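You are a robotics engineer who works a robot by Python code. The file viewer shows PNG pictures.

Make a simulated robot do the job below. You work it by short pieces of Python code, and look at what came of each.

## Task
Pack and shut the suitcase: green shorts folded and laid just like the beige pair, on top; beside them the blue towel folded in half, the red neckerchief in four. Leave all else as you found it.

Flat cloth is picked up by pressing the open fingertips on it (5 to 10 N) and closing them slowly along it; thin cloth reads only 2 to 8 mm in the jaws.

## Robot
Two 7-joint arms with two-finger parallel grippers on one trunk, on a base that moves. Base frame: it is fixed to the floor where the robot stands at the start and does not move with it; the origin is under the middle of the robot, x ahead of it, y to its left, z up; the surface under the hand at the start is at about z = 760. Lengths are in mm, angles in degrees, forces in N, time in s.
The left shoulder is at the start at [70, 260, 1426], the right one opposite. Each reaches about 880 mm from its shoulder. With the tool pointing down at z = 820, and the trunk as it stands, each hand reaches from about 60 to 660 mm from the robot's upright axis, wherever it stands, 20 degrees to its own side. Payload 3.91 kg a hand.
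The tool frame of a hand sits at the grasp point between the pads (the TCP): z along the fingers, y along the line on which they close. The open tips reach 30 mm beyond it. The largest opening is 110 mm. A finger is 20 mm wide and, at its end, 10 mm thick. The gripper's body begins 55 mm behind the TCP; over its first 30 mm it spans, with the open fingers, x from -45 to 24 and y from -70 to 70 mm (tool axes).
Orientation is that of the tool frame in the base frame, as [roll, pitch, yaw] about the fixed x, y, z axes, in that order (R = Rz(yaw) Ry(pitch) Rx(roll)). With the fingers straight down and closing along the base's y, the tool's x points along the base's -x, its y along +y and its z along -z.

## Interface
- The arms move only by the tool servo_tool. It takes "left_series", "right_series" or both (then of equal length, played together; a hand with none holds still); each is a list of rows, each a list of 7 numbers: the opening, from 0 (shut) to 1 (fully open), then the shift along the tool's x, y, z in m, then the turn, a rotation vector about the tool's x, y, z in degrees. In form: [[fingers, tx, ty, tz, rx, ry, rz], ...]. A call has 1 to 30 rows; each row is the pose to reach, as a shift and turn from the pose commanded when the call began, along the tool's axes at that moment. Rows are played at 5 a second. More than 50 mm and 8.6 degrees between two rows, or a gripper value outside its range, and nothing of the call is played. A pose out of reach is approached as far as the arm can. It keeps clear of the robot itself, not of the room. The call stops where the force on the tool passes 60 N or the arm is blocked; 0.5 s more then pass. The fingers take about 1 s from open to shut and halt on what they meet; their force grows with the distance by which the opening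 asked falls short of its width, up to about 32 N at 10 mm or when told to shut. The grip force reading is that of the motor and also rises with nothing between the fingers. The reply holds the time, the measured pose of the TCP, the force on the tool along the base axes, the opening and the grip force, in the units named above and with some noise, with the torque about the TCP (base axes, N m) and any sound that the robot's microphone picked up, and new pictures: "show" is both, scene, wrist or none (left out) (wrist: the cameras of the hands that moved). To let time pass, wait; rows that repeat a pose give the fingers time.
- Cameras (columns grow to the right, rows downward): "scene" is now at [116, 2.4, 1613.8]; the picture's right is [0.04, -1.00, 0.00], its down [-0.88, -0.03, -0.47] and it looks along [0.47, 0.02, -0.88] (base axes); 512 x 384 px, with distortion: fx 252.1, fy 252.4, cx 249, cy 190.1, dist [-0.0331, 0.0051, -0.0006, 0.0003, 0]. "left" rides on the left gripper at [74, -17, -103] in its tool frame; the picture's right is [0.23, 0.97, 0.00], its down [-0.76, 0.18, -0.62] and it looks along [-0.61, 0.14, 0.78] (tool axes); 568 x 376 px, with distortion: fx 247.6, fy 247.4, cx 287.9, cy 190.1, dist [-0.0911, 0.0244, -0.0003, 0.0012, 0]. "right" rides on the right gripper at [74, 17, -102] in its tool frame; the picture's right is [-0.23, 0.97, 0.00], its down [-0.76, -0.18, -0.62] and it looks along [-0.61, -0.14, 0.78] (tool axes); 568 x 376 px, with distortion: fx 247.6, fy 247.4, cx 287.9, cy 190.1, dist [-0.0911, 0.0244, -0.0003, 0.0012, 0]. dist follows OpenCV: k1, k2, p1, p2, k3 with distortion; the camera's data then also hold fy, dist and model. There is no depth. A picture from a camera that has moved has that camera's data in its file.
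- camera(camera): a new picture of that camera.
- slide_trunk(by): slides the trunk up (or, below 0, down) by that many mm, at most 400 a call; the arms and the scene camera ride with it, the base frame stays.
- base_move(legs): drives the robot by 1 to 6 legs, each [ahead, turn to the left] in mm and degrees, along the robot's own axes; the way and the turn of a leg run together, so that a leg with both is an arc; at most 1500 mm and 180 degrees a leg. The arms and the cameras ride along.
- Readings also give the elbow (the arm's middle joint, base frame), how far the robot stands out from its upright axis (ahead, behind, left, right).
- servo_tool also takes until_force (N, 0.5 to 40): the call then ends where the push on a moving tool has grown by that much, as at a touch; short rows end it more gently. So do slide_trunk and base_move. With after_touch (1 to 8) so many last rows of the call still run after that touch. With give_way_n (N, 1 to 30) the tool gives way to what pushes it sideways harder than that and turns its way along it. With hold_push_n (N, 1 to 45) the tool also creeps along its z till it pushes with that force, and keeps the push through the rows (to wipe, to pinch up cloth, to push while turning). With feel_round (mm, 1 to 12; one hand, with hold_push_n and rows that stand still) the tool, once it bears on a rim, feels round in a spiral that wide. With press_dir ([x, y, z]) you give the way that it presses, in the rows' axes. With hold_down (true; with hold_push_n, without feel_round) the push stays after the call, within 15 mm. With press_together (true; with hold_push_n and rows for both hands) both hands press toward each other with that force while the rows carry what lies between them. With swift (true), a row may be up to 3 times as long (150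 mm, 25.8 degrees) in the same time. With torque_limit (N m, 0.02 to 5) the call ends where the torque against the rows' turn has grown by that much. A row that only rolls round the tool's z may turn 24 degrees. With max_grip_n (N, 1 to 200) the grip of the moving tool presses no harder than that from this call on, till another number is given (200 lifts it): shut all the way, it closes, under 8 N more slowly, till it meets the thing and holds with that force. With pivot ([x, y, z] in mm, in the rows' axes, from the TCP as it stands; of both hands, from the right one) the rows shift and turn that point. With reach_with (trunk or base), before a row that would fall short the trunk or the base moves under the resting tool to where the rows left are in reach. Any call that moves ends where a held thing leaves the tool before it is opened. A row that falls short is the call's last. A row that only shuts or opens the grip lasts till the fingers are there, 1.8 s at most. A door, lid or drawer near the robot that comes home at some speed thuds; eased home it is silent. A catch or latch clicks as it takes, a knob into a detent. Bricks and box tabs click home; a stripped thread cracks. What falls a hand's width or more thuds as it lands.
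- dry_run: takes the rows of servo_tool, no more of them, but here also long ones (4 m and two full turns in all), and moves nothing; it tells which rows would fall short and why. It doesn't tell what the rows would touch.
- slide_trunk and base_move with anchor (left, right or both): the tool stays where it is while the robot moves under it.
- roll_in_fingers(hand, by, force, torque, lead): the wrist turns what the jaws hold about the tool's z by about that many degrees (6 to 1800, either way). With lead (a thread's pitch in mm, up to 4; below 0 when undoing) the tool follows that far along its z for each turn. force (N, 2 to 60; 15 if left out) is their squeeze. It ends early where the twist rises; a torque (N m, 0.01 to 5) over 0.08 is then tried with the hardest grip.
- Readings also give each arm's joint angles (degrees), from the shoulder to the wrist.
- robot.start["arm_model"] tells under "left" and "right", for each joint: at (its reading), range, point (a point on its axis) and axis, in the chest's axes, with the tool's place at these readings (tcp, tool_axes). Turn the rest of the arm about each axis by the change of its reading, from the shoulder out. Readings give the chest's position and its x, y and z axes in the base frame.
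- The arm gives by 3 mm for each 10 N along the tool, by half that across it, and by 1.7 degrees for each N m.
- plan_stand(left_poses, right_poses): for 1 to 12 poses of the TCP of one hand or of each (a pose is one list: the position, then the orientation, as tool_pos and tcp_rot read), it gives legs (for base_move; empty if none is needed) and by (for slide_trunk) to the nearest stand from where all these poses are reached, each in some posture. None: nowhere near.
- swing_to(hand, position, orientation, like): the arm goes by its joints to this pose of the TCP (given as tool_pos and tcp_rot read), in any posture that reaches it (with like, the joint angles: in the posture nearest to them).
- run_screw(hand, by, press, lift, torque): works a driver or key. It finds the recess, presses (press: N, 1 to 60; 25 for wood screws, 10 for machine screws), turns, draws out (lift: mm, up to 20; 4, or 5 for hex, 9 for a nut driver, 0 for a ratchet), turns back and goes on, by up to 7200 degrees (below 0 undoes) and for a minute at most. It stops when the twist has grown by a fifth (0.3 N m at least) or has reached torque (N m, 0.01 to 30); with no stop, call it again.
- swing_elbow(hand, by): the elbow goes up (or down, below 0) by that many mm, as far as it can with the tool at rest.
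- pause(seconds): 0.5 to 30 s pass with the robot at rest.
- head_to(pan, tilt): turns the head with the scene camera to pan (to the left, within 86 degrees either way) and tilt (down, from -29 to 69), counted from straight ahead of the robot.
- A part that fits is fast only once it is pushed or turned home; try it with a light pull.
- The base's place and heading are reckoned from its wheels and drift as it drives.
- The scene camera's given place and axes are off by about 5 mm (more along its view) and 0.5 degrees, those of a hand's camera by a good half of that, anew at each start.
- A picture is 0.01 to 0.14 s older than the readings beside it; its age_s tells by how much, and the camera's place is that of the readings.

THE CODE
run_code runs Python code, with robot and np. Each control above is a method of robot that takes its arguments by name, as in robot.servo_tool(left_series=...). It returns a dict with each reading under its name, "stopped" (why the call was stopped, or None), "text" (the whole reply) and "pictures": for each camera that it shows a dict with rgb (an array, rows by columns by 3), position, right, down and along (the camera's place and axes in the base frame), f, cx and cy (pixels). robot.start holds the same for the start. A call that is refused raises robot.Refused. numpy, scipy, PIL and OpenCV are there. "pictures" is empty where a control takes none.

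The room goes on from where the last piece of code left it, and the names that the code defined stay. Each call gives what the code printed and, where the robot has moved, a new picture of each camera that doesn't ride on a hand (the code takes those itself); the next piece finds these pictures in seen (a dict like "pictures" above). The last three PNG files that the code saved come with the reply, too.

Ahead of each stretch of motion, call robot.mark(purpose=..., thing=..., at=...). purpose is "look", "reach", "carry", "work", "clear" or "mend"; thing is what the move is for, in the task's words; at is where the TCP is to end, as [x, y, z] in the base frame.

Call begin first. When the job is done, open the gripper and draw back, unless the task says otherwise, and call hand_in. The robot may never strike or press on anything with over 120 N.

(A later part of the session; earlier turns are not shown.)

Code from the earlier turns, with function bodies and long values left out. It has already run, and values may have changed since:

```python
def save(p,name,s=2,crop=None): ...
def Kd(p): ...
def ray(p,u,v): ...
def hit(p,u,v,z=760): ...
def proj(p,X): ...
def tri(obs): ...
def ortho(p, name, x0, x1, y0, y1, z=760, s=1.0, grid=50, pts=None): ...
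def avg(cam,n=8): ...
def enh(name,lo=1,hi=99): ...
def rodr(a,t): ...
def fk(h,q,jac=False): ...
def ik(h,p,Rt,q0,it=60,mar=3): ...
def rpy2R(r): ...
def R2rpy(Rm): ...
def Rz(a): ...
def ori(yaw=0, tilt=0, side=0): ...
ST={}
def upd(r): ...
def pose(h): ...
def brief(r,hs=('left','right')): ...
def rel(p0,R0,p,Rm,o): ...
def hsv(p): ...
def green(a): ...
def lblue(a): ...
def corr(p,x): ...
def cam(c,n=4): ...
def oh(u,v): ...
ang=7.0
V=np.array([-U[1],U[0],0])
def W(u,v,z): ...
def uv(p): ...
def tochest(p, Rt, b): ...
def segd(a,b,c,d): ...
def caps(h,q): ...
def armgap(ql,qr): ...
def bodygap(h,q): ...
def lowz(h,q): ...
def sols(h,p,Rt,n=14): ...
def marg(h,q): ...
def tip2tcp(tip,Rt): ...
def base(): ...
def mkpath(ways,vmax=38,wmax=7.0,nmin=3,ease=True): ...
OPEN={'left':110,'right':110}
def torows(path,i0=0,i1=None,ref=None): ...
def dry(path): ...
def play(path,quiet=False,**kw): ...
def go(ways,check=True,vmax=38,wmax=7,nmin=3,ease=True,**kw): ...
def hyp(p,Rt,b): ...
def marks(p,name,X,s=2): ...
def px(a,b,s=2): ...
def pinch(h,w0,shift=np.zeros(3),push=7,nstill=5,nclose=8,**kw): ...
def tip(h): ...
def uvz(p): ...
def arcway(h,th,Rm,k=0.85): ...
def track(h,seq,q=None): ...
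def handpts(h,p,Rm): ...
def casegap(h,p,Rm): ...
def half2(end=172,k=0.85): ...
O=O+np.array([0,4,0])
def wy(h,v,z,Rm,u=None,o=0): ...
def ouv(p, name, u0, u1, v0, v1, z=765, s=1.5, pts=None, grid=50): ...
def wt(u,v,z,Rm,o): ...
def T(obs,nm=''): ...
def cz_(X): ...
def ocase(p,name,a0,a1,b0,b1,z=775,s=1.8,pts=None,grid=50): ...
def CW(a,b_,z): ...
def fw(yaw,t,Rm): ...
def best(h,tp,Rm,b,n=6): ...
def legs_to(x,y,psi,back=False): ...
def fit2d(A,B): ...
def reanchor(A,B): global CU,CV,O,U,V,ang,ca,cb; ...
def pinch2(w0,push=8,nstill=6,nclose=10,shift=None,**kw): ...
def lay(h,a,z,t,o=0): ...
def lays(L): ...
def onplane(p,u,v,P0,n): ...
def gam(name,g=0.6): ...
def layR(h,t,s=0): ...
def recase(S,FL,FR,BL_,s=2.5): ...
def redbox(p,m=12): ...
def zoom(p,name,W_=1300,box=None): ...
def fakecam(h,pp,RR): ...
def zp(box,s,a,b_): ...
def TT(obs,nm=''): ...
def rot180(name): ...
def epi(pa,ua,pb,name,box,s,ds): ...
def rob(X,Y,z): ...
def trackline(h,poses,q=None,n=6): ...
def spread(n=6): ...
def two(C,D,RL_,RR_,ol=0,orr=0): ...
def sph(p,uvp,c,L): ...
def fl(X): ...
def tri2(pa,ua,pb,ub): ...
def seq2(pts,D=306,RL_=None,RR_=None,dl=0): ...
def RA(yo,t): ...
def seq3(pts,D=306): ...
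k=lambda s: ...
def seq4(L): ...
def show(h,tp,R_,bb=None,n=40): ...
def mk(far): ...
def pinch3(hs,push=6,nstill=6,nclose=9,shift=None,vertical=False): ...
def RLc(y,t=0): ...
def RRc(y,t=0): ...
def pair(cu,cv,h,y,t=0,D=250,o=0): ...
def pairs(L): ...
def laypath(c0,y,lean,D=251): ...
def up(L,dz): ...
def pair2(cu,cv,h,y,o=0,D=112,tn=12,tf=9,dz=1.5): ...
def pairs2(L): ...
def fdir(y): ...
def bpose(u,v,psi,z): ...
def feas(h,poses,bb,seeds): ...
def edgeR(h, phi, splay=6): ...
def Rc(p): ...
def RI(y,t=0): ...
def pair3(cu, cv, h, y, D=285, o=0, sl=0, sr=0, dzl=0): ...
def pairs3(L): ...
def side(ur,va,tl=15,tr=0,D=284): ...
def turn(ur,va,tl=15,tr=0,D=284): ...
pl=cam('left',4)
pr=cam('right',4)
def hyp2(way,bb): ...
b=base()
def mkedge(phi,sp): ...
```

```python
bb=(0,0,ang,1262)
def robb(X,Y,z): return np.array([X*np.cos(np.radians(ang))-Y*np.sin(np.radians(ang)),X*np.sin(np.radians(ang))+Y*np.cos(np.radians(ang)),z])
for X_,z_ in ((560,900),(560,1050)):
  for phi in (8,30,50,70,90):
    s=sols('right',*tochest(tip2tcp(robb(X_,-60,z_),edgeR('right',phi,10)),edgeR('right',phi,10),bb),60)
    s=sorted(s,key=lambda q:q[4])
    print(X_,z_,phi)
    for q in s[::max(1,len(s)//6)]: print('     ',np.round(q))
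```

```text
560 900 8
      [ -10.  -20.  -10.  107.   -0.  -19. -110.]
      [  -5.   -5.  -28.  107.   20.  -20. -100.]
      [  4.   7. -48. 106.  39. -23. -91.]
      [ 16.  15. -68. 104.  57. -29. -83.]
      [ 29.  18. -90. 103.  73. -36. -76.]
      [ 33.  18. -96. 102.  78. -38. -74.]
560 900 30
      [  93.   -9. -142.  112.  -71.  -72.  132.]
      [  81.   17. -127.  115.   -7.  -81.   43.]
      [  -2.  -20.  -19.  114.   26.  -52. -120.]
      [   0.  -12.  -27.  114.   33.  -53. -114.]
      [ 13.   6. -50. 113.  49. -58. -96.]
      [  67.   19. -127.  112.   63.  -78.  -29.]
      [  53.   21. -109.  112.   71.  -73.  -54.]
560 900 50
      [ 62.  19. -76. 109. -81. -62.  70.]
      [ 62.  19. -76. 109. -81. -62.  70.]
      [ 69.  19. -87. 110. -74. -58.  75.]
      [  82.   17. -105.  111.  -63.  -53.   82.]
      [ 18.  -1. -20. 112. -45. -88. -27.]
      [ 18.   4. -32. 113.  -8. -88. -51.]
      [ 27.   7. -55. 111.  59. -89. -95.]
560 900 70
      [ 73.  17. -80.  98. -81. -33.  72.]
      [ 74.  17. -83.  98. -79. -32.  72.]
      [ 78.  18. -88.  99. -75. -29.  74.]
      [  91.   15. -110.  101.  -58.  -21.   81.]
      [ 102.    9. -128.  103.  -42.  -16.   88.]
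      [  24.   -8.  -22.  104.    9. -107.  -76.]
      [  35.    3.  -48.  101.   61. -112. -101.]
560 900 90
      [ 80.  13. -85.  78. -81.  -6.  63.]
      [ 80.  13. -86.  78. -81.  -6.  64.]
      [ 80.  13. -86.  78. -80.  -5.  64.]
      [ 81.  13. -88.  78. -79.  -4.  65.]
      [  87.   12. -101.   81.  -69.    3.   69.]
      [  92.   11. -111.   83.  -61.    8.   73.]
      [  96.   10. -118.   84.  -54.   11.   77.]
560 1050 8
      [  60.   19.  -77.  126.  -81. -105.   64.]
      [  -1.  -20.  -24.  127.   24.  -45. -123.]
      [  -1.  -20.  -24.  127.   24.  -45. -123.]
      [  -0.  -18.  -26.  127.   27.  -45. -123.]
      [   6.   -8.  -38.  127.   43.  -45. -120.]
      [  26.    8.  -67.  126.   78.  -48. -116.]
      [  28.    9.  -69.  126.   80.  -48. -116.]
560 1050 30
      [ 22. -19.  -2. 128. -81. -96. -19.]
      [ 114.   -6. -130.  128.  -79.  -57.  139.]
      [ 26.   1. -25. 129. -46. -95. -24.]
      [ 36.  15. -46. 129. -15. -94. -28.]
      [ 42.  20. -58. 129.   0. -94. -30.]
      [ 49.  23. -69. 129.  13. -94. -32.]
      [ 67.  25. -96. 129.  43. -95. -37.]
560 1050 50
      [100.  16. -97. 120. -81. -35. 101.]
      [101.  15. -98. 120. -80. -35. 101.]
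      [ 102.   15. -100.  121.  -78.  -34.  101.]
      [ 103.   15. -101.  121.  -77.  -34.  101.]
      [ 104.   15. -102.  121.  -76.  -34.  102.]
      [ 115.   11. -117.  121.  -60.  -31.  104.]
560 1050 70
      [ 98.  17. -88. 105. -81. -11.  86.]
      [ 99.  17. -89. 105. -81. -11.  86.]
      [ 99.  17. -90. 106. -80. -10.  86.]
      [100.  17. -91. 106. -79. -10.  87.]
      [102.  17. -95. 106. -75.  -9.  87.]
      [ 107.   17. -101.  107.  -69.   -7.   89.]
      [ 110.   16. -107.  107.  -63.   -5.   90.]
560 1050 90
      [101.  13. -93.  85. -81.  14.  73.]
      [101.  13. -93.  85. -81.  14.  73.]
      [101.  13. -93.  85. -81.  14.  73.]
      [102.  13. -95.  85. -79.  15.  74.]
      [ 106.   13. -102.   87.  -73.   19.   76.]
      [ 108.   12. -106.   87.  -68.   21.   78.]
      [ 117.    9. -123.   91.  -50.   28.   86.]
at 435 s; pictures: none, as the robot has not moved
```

```python
def scoopw(h,v_,ul,zl,o,phi,sp):
    # (ul,zl): inner corner of the lower fingertip
    R_=edgeR(h,phi,sp); ph=np.radians(phi)
    return wt(ul+o/2*np.sin(ph),v_,zl+o/2*np.cos(ph),R_,o)
def mkedge(phi,sp):
    w={}
    for h,v_,v0,yaw in (('left',455,500,-90),('right',340,300,90)):
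        w[h]=[wt(-265,v0,850,fw(ang,25,ori(ang+yaw,sp)),100),scoopw(h,v_,-315,735,100,phi,sp),scoopw(h,v_,-295,700,100,phi,sp),scoopw(h,v_,-255,705,100,phi,sp),scoopw(h,v_,-285,745,60,phi,sp),scoopw(h,v_,-275,775,0,phi,sp),
              wt(-200,v_,900,edgeR(h,60,sp),0),wt(-120,v_,1050,edgeR(h,80,sp),0)]
    return w
for back,zc in ((0,1400),(0,1450),(80,1350),(80,1420),(140,1350),(140,1420)):
    bb=(b[0]-back*np.cos(np.radians(b[2])),b[1]-back*np.sin(np.radians(b[2])),b[2],zc)
    for phi in (40,50):
        w=mkedge(phi,10)
        w2={h:[hyp2(x,bb) for x in w[h]] for h in w}
        print(back,zc,phi,dry(mkpath(w2,70,8.4))[:330].replace('\n',' | '))
```

```text
0 1400 40 left hand would fall short: row 29, 30 (row 29: joint 6 at its end (1 is at the shoulder); short by 32.0 mm and 3.0 degrees; another posture of the arm reaches the last pose; with reach_with the robot looks for a place from which the rows are in reach) | right hand would fall short: row 15, 16, 17, 18, 19, 20, 21, 22, 23, 24, 25, 
0 1400 50 left hand would fall short: row 29, 30 (row 29: joint 6 at its end (1 is at the shoulder); short by 30.0 mm and 3.0 degrees; another posture of the arm reaches the last pose; with reach_with the robot looks for a place from which the rows are in reach) | right hand would fall short: row 15, 16, 17, 18, 19, 20, 21, 28, 29, 30 (row 
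0 1450 40 left hand would fall short: row 30 (row 30: joint 6 at its end (1 is at the shoulder); short by 7.0 mm and 1.0 degrees; another posture of the arm reaches the last pose; with reach_with the robot looks for a place from which the rows are in reach) | right hand would fall short: row 27, 28, 29, 30 (row 27: the arm would meet the ro
0 1450 50 left hand would fall short: row 30 (row 30: joint 6 at its end (1 is at the shoulder); short by 7.0 mm and 1.0 degrees; another posture of the arm reaches the last pose; with reach_with the robot looks for a place from which the rows are in reach) | right hand would fall short: row 29, 30 (row 29: joint 6 at its end (1 is at the s
80 1350 40 left hand would fall short: row 28, 29, 30 (row 28: joint 6 at its end (1 is at the shoulder); short by 17.0 mm and 2.0 degrees; another posture of the arm reaches the last pose; with reach_with the robot looks for a place from which the rows are in reach) | right hand would fall short: row 17, 18, 19, 20, 21, 22, 23, 24 (row 17: 
80 1350 50 left hand would fall short: row 28, 29, 30 (row 28: joint 6 at its end (1 is at the shoulder); short by 26.0 mm and 3.0 degrees; another posture of the arm reaches the last pose; with reach_with the robot looks for a place from which the rows are in reach) | right hand would fall short: row 18, 19, 28, 29, 30 (row 18: joint 3, 5 a
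80 1420 40 right hand would fall short: row 29, 30 (row 29: joint 6 at its end (1 is at the shoulder); short by 6.0 mm and 1.0 degrees; the last pose is in reach with the trunk moved by -300.0 mm; with reach_with the robot looks for a place from which the rows are in reach)
80 1420 50 right hand would fall short: row 29, 30 (row 29: joint 6 at its end (1 is at the shoulder); short by 5.0 mm and 1.0 degrees; the last pose is in reach with the trunk moved by -300.0 mm; with reach_with the robot looks for a place from which the rows are in reach)
140 1350 40 right hand would fall short: row 21 (row 21: joint 3 at its end (1 is at the shoulder); short by 14.0 mm and 0.0 degrees; the last pose is in reach with the trunk moved by -200.0 mm; with reach_with the robot looks for a place from which the rows are in reach)
140 1350 50 every row is in reach
140 1420 40 every row is in reach
140 1420 50 every row is in reach
at 435 s; pictures: scene
```

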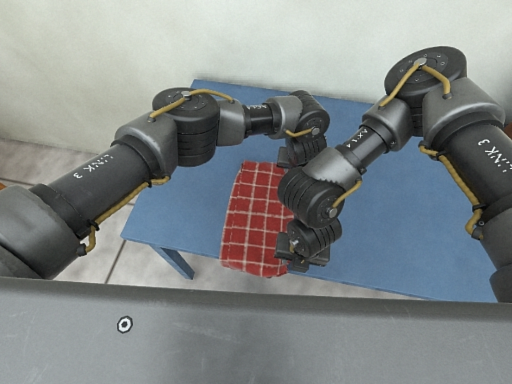

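```python
S=cam('scene');L=cam('left');Rr=cam('right')
save(S,'s.png',2.5);save(L,'l.png',2);save(Rr,'r.png',2)
print(base(),uv(tip('left')),uv(tip('right')),OPEN)
```

```text
(-15.8, 195.3, 13.1, 1261.8) [ 28.49147231 322.92824733] [-250.11996765  297.26296532] {'left': np.float64(36.0), 'right': np.float64(36.0)}
at 435 s; pictures: s.png, l.png, r.png
```

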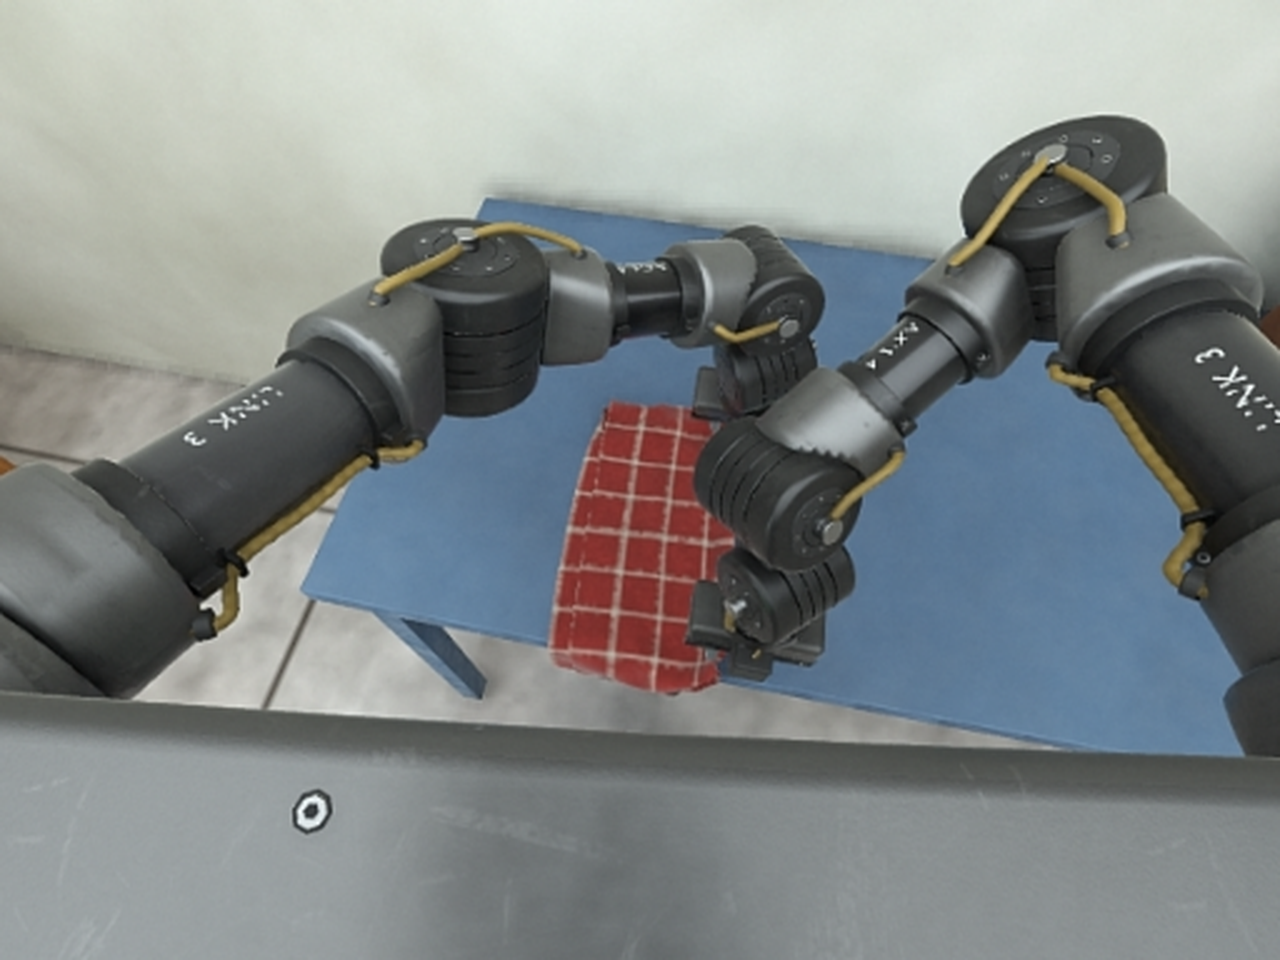

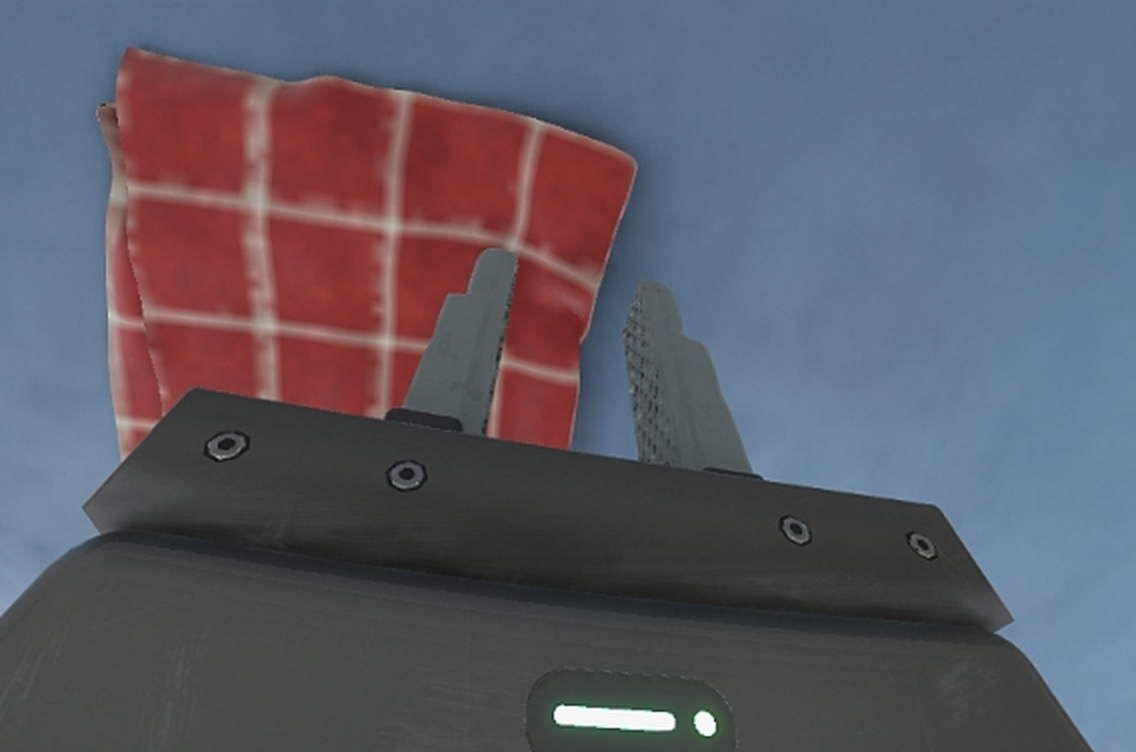

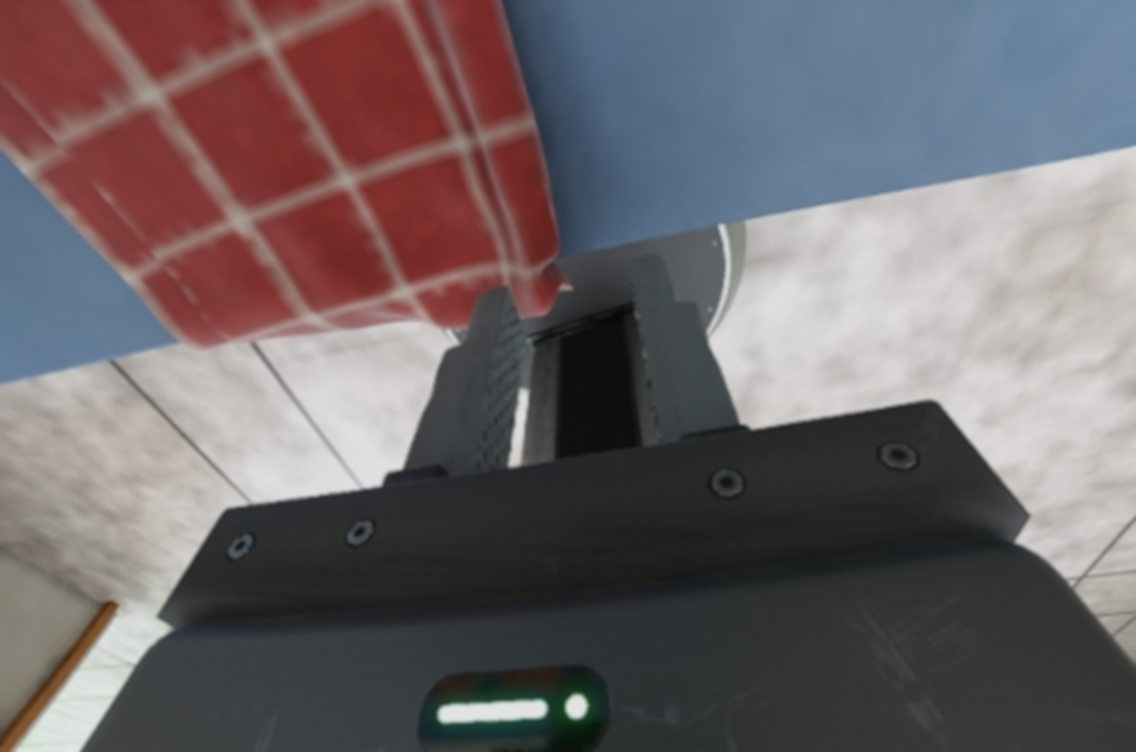

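```python
robot.mark(purpose='reach',thing='red neckerchief',at=[float(x) for x in W(-275,400,760)])
r=upd(robot.slide_trunk(by=160)); b=base(); brief(r)
r=upd(robot.base_move(legs=[[-140,0]])); b=base(); brief(r)
S=cam('scene');L=cam('left');Rr=cam('right')
save(S,'s.png',2.5);save(L,'l.png',2);save(Rr,'r.png',2)
print(uvz(tip('left')),uvz(tip('right')))
```

```text
t 437.3 stopped None base [-15.8, 195.3, 13.1] chest z 1422.2
  left [550.0, 207.6, 1000.3] [-179.9, -19.7, 5.2] F [0.8, 0.4, -0.1] open 34.9 0.0 q [71.9, -17.8, -97.9, 52.2, -67.1, -29.3, -31.9] elb [350.0, 401.0, 1309.0]
  right [285.4, 157.5, 1003.9] [180.0, 0.1, 5.3] F [0.0, 0.0, 0.6] open 35.0 0.0 q [84.1, 2.4, -126.0, 130.7, -64.7, -27.4, 42.0] elb [476.0, 55.0, 1365.0]
t 438.8 stopped None base [-150.9, 165.1, 13.2] chest z 1422.1
  left [416.8, 177.0, 999.0] [-179.9, -19.5, 5.2] F [0.7, 0.6, 0.0] open 34.9 0.1 q [72.0, -17.8, -97.9, 52.2, -67.2, -29.3, -31.9] elb [215.0, 369.0, 1309.0]
  right [151.6, 127.1, 1003.6] [-180.0, 0.2, 5.3] F [-0.1, 0.0, 0.4] open 35.0 0.0 q [84.1, 2.2, -125.9, 130.8, -64.8, -27.4, 42.2] elb [340.0, 24.0, 1365.0]
[-107.2  304.4  970.7] [-386.   279.3  973.6]
at 439 s; pictures: scene, s.png, l.png, r.png
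```

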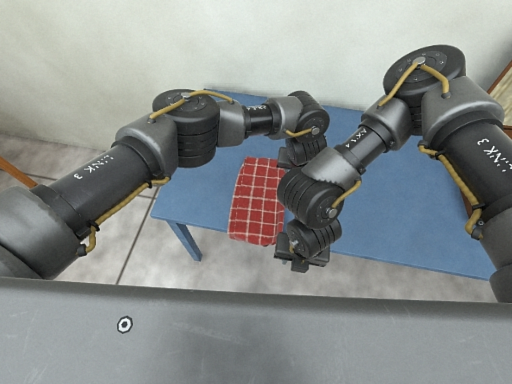

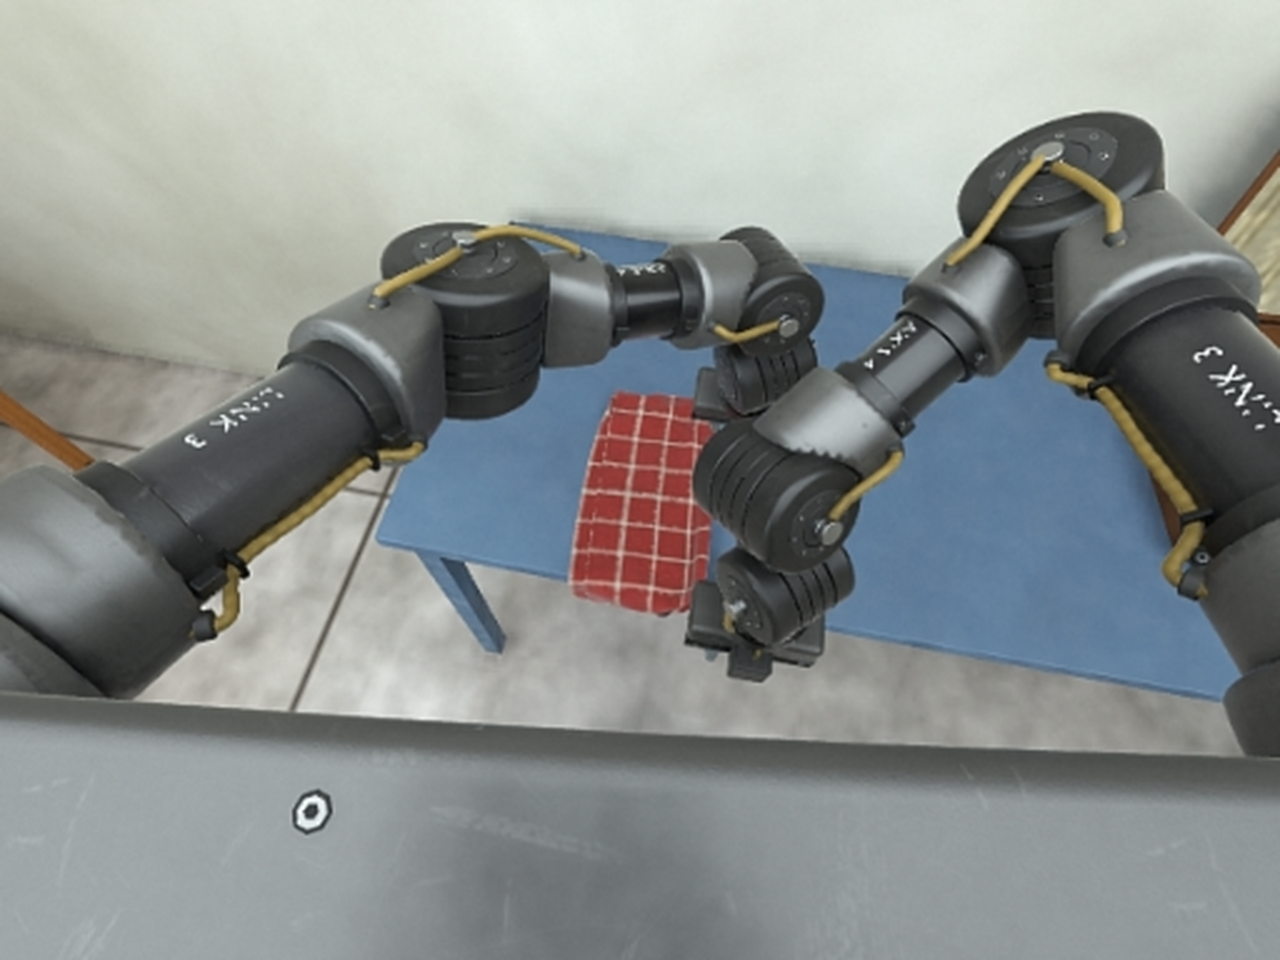

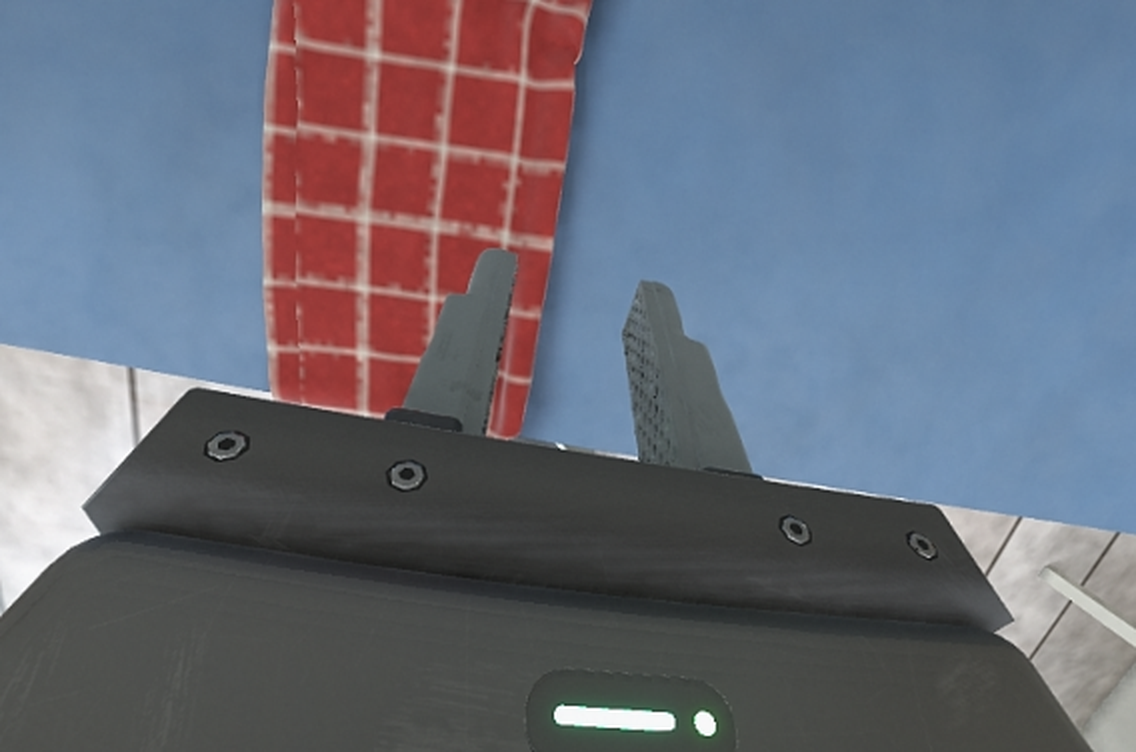

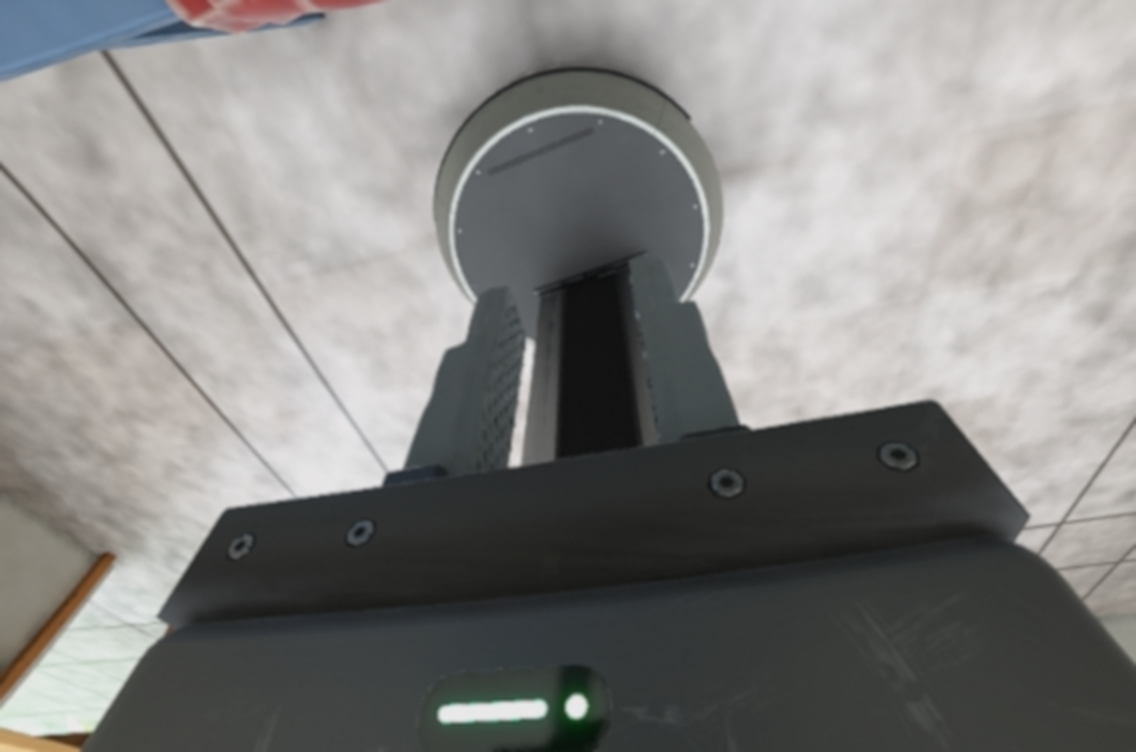

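```python
ouv(S,'o.png',-380,150,200,620,z=762,s=2.2)
for phi in (35,40,50):
    w=mkedge(phi,10)
    w={h:w[h][:6] for h in w}
    p=mkpath(w);print(phi,len(p['left']),dry(p))
```

```text
35 26 every row is in reach
40 25 every row is in reach
50 24 every row is in reach
at 439 s; pictures: scene, o.png
```

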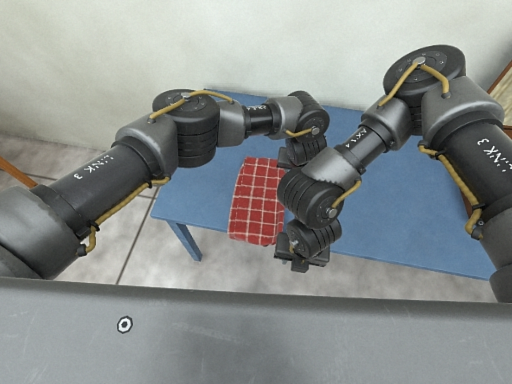

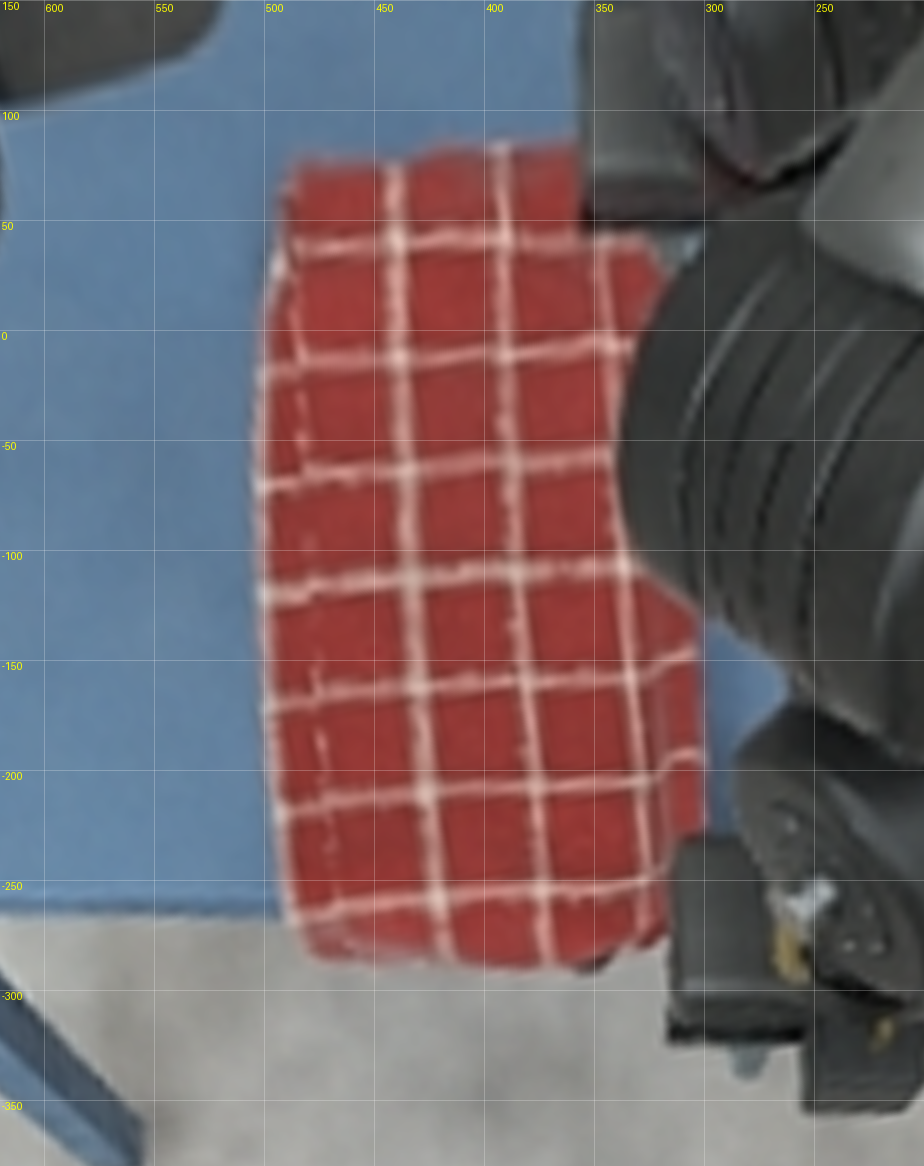

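```python
phi=40;sp=10
w={'left':[wt(-255,480,865,fw(ang,25,ori(ang-80,sp)),90),scoopw('left',452,-322,722,100,phi,sp)],
   'right':[wt(-345,305,860,fw(ang,25,ori(ang+100,sp)),90),scoopw('right',342,-322,722,100,phi,sp)]}
p=mkpath(w);print(len(p['left']),dry(p))
dm=[np.min(np.linalg.norm(handpts('left',*p['left'][i][:2])[:,None]-handpts('right',*p['right'][i][:2])[None],axis=2)) for i in range(len(p['left']))]
print(np.round(dm))
print([tuple(np.round(uvz(q[0]+q[1][:,2]*30))) for q in p['left']][::2])
```

```text
22 right hand would fall short: row 21, 22 (row 21: joint 3 at its end (1 is at the shoulder); short by 26.0 mm and 5.0 degrees; another posture of the arm reaches the last pose; with reach_with the robot looks for a place from which the rows are in reach)
[ 80.  87.  94. 104. 114. 117. 122. 126. 131. 125. 119. 115. 112. 109.
 108. 107. 109. 104.  94.  79.  59.  51.]
[(np.float64(-110.0), np.float64(313.0), np.float64(971.0)), (np.float64(-126.0), np.float64(352.0), np.float64(968.0)), (np.float64(-144.0), np.float64(389.0), np.float64(962.0)), (np.float64(-163.0), np.float64(419.0), np.float64(953.0)), (np.float64(-181.0), np.float64(442.0), np.float64(940.0)), (np.float64(-200.0), np.float64(458.0), np.float64(925.0)), (np.float64(-219.0), np.float64(470.0), np.float64(907.0)), (np.float64(-238.0), np.float64(477.0), np.float64(886.0)), (np.float64(-256.0), np.float64(480.0), np.float64(863.0)), (np.float64(-272.0), np.float64(472.0), np.float64(821.0)), (np.float64(-287.0), np.float64(456.0), np.float64(770.0))]
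at 439 s; pictures: scene
```

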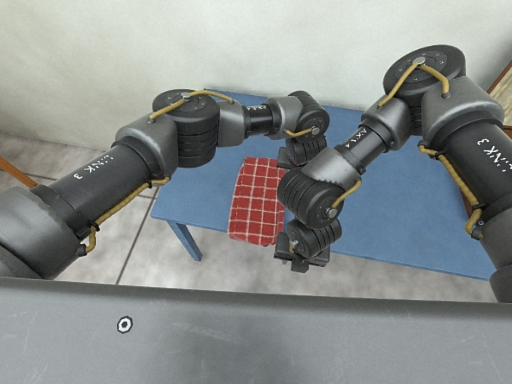

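```python
def mkw(phi,sp,mid,ul=-318,zl=728):
    w={'left':[wt(-255,480,865,fw(ang,25,ori(ang-80,sp)),90),scoopw('left',452,ul,zl,100,phi,sp)],
   'right':[wt(*mid[:3],fw(ang,mid[3],ori(ang+mid[4],sp)),90),scoopw('right',342,ul,zl,100,phi,sp)]}
    return w
for phi_ in (40,45,50):
  for mid in [(-300,300,850,25,90),(-320,300,840,15,90),(-320,290,850,25,80),(-290,300,840,25,90)]:
    w=mkw(phi_,10,mid)
    for h,v_ in (('left',452),('right',342)): w[h]+=[scoopw(h,v_,-295,700,100,phi_,10),scoopw(h,v_,-255,705,100,phi_,10),scoopw(h,v_,-285,745,60,phi_,10),scoopw(h,v_,-275,775,0,phi_,10)]
    p=mkpath(w);print(phi_,mid,len(p['left']),dry(p)[:150])
```

```text
40 (-300, 300, 850, 25, 90) 27 every row is in reach
40 (-320, 300, 840, 15, 90) 28 every row is in reach
40 (-320, 290, 850, 25, 80) 27 right hand would fall short: row 22, 23 (row 22: joint 3 at its end (1 is at the shoulder); short by 26.0 mm and 5.0 degrees; another posture of the a
40 (-290, 300, 840, 25, 90) 27 right hand would fall short: row 22 (row 22: joint 3 at its end (1 is at the shoulder); short by 23.0 mm and 5.0 degrees; another posture of the arm r
45 (-300, 300, 850, 25, 90) 26 every row is in reach
45 (-320, 300, 840, 15, 90) 27 every row is in reach
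45 (-320, 290, 850, 25, 80) 26 every row is in reach
45 (-290, 300, 840, 25, 90) 26 every row is in reach
50 (-300, 300, 850, 25, 90) 26 every row is in reach
50 (-320, 300, 840, 15, 90) 27 every row is in reach
50 (-320, 290, 850, 25, 80) 26 every row is in reach
50 (-290, 300, 840, 25, 90) 26 every row is in reach
at 439 s; pictures: scene
```

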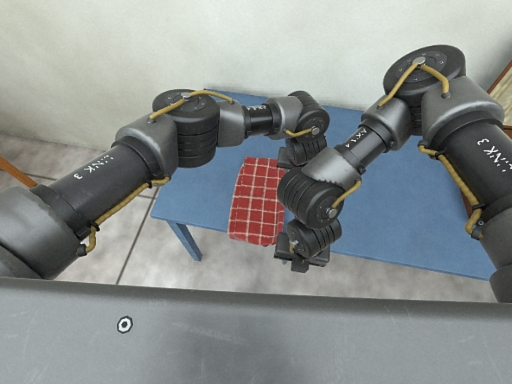

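```python
phi=45;sp=10
robot.mark(purpose='reach',thing='red neckerchief',at=[float(x) for x in W(-285,400,765)])
r=go(mkw(phi,sp,(-320,300,840,15,90),ul=-320,zl=722))
S=cam('scene');L=cam('left');Rr=cam('right')
save(S,'s.png',2.5);save(L,'l.png',2);save(Rr,'r.png',2)
print(uvz(tip('left')),uvz(tip('right')))
```

```text
t 443.9 stopped None base [-151.1, 165.1, 13.2] chest z 1422.2
  left [213.4, 311.9, 778.5] [134.3, 6.9, 88.0] F [0.8, 0.3, 0.2] open 98.3 0.1 q [34.9, 15.0, -124.9, 77.5, 39.4, -49.3, -7.7] elb [34.0, 551.0, 1107.0]
  right [224.6, 191.9, 779.4] [-134.6, 7.1, -77.7] F [0.5, 0.9, 1.2] open 98.3 0.1 q [46.9, 1.8, -146.5, 79.7, 17.2, -74.6, 45.5] elb [228.0, -7.1, 1145.0]
  # left joints allow a turn about the tool's z of: [190.0, -260.0]
  # right joints allow a turn about the tool's z of: [250.0, -220.0]
  rows 23 err {'left': [-1.6, 0.2, 0.3], 'right': [-1.6, 0.1, 1.2]}
[-286.2  452.3  757.7] [-286.3  342.2  758.5]
at 444 s; pictures: scene, s.png, l.png, r.png
```

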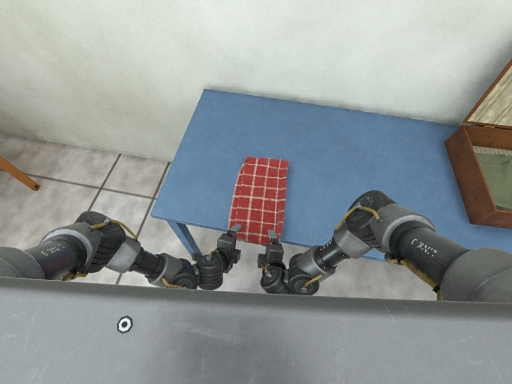

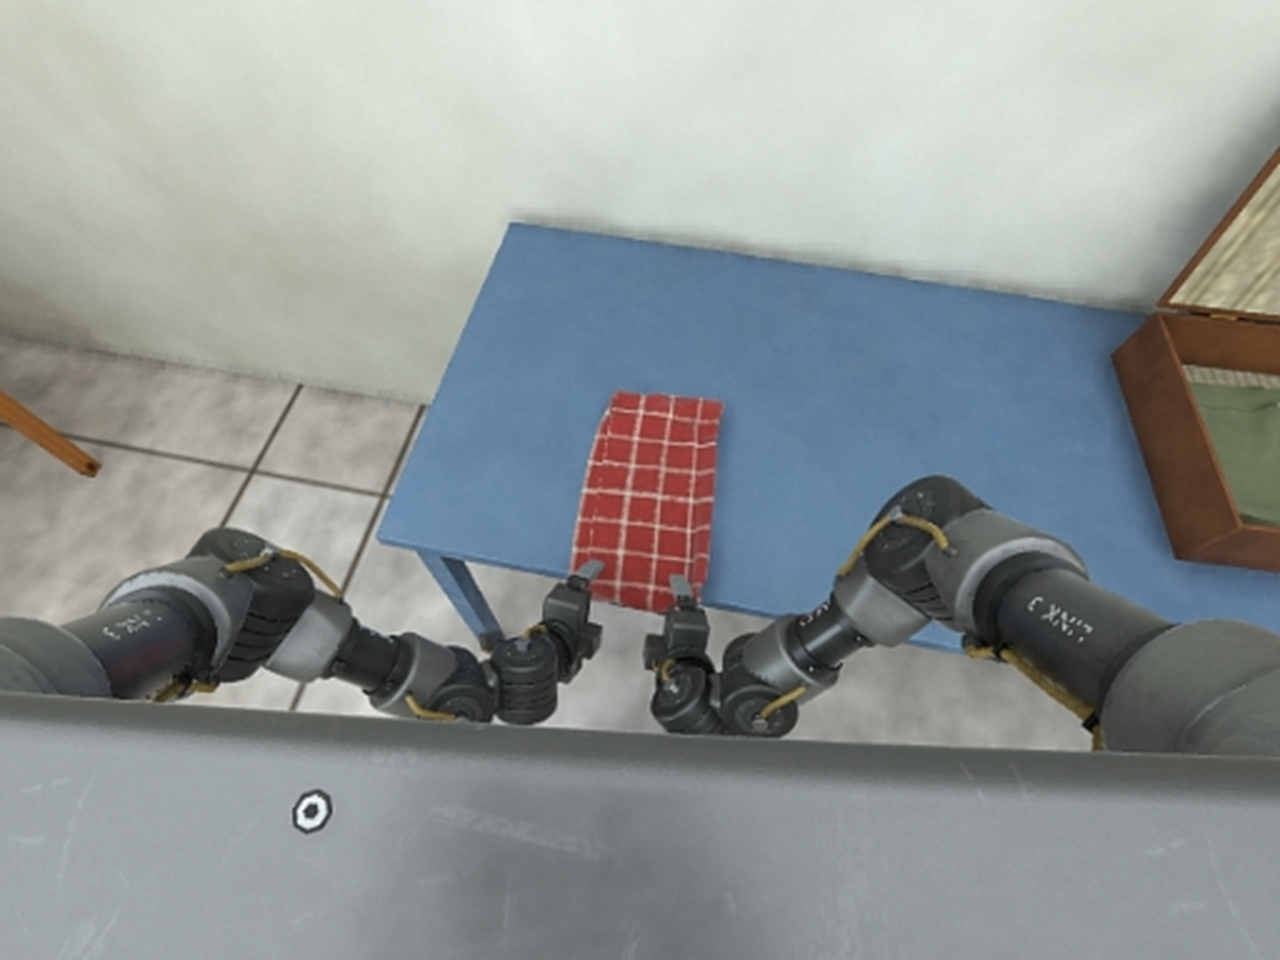

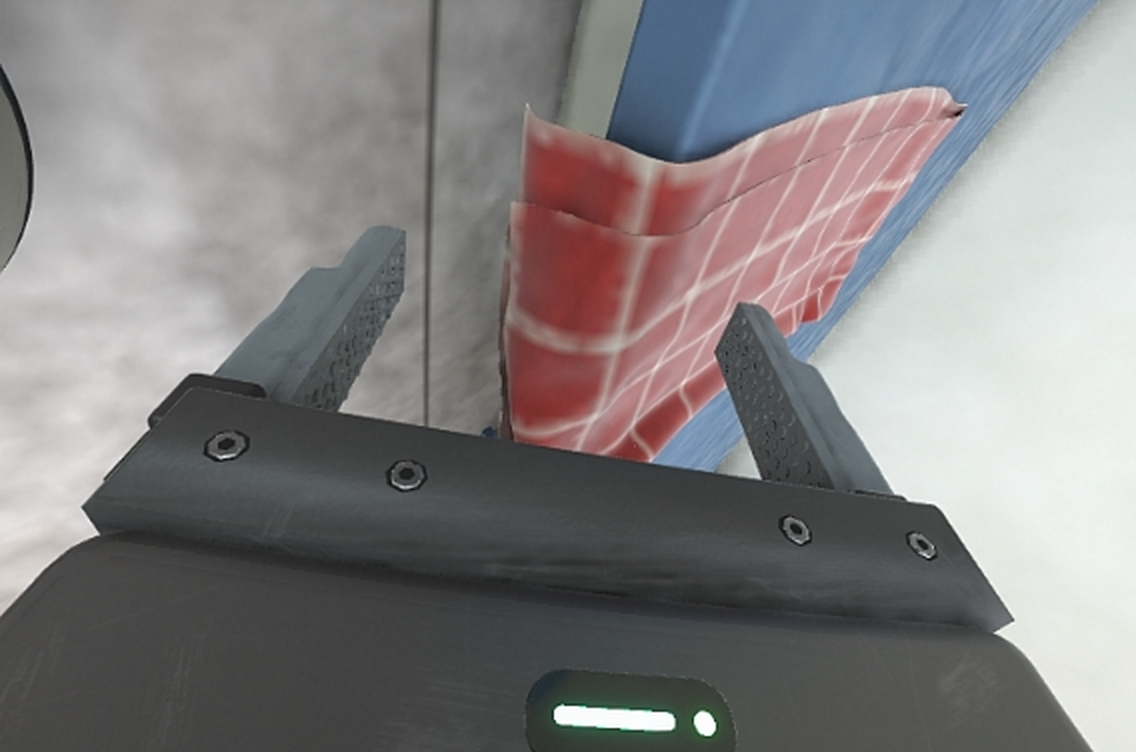

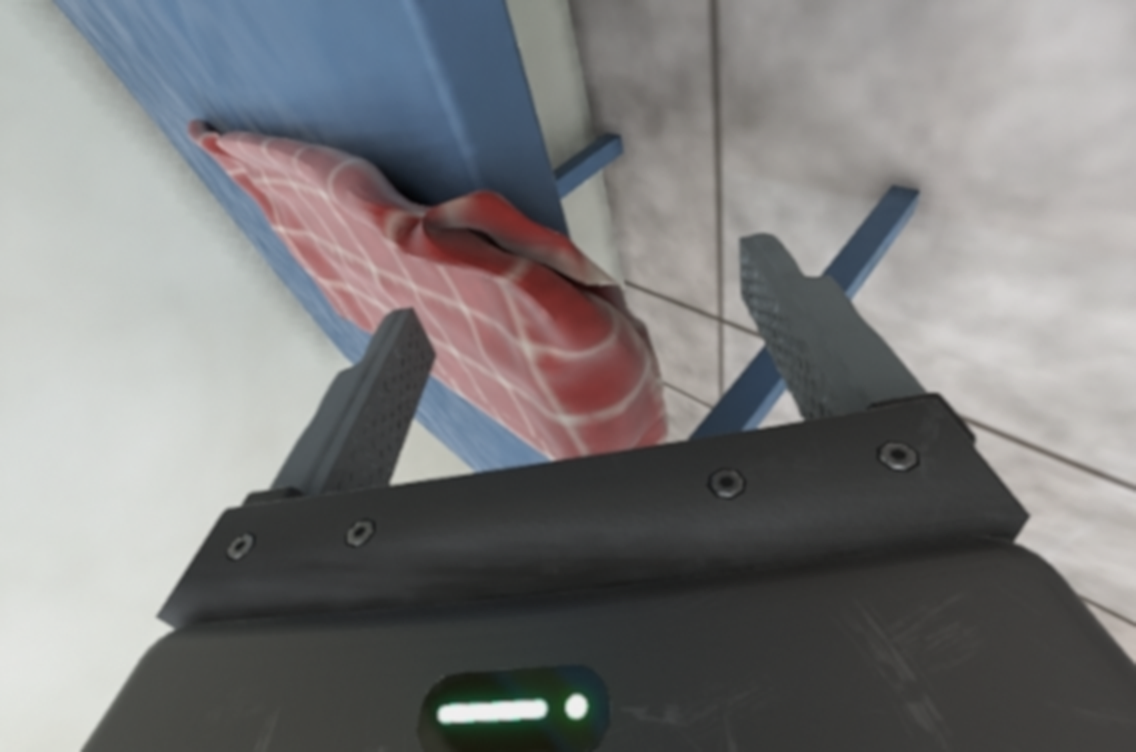

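```python
def hitv(p,x,y,v_,s=2):
    d=ray(p,*px(x,y,s)); c=np.array(p['position']); 
    t=(v_-(c-O)@V)/(d@V); return np.round(uvz(c+t*d),1)
print('cams',uvz(L['position']),uvz(Rr['position']))
for n_,v_,pts in (('bottom edge',492,[(527,105),(600,137),(680,163),(750,137)]),('top edge',473,[(512,203),(570,213),(640,235),(700,225)]),('line1',422,[(505,315),(550,348),(615,345),(690,290)]),('line2',375,[(510,440),(570,452),(610,420)])):
    print(n_,[hitv(L,*q,v_).tolist() for q in pts])
for n_,v_,pts in (('fold',303,[(430,210),(485,192),(560,240),(625,288)]),('line3',328,[(465,275),(510,275),(528,262)]),('line2',375,[(528,345),(560,355),(615,340),(640,325)]),('line1',422,[(550,405),(590,417),(635,400),(655,370)])):
    print(n_,[hitv(Rr,*q,v_).tolist() for q in pts])
# table edge: top edge at z=760
print([np.round(uvz(hit(L,*px(*q,2),760)),1).tolist() for q in [(728,30),(682,150)]],[np.round(uvz(hit(Rr,*px(*q,2),760)),1).tolist() for q in [(415,15),(472,175)]])
save(Rr,'r.png',5,crop=(170,60,400,240));save(L,'l.png',5,crop=(220,30,420,240))
```

```text
cams [-380.2  546.5  829. ] [-381.2  246.9  827.9]
bottom edge [[-278.9, 492.0, 717.0], [-271.2, 492.0, 740.0], [-258.2, 492.0, 759.4], [-211.6, 492.0, 754.8]]
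top edge [[-294.2, 473.0, 733.7], [-281.6, 473.0, 744.7], [-269.5, 473.0, 762.0], [-245.2, 473.0, 766.8]]
line1 [[-285.7, 422.0, 728.8], [-282.2, 422.0, 750.5], [-259.7, 422.0, 762.2], [-203.5, 422.0, 756.3]]
line2 [[-294.5, 375.0, 751.9], [-277.6, 375.0, 770.9], [-251.0, 375.0, 769.1]]
fold [[-261.1, 303.0, 776.9], [-270.4, 303.0, 764.6], [-306.7, 303.0, 772.5], [-329.6, 303.0, 778.6]]
line3 [[-257.4, 328.0, 774.4], [-271.6, 328.0, 767.6], [-272.2, 328.0, 760.6]]
line2 [[-250.6, 375.0, 760.3], [-265.9, 375.0, 757.5], [-279.2, 375.0, 740.9], [-282.5, 375.0, 729.9]]
line1 [[-242.5, 422.0, 758.0], [-263.5, 422.0, 752.6], [-274.7, 422.0, 733.9], [-271.5, 422.0, 714.7]]
[[-260.4, 525.7, 760.0], [-260.7, 496.4, 760.0]] [[-261.9, 262.6, 760.0], [-259.0, 302.4, 760.0]]
at 444 s; pictures: r.png, l.png
```

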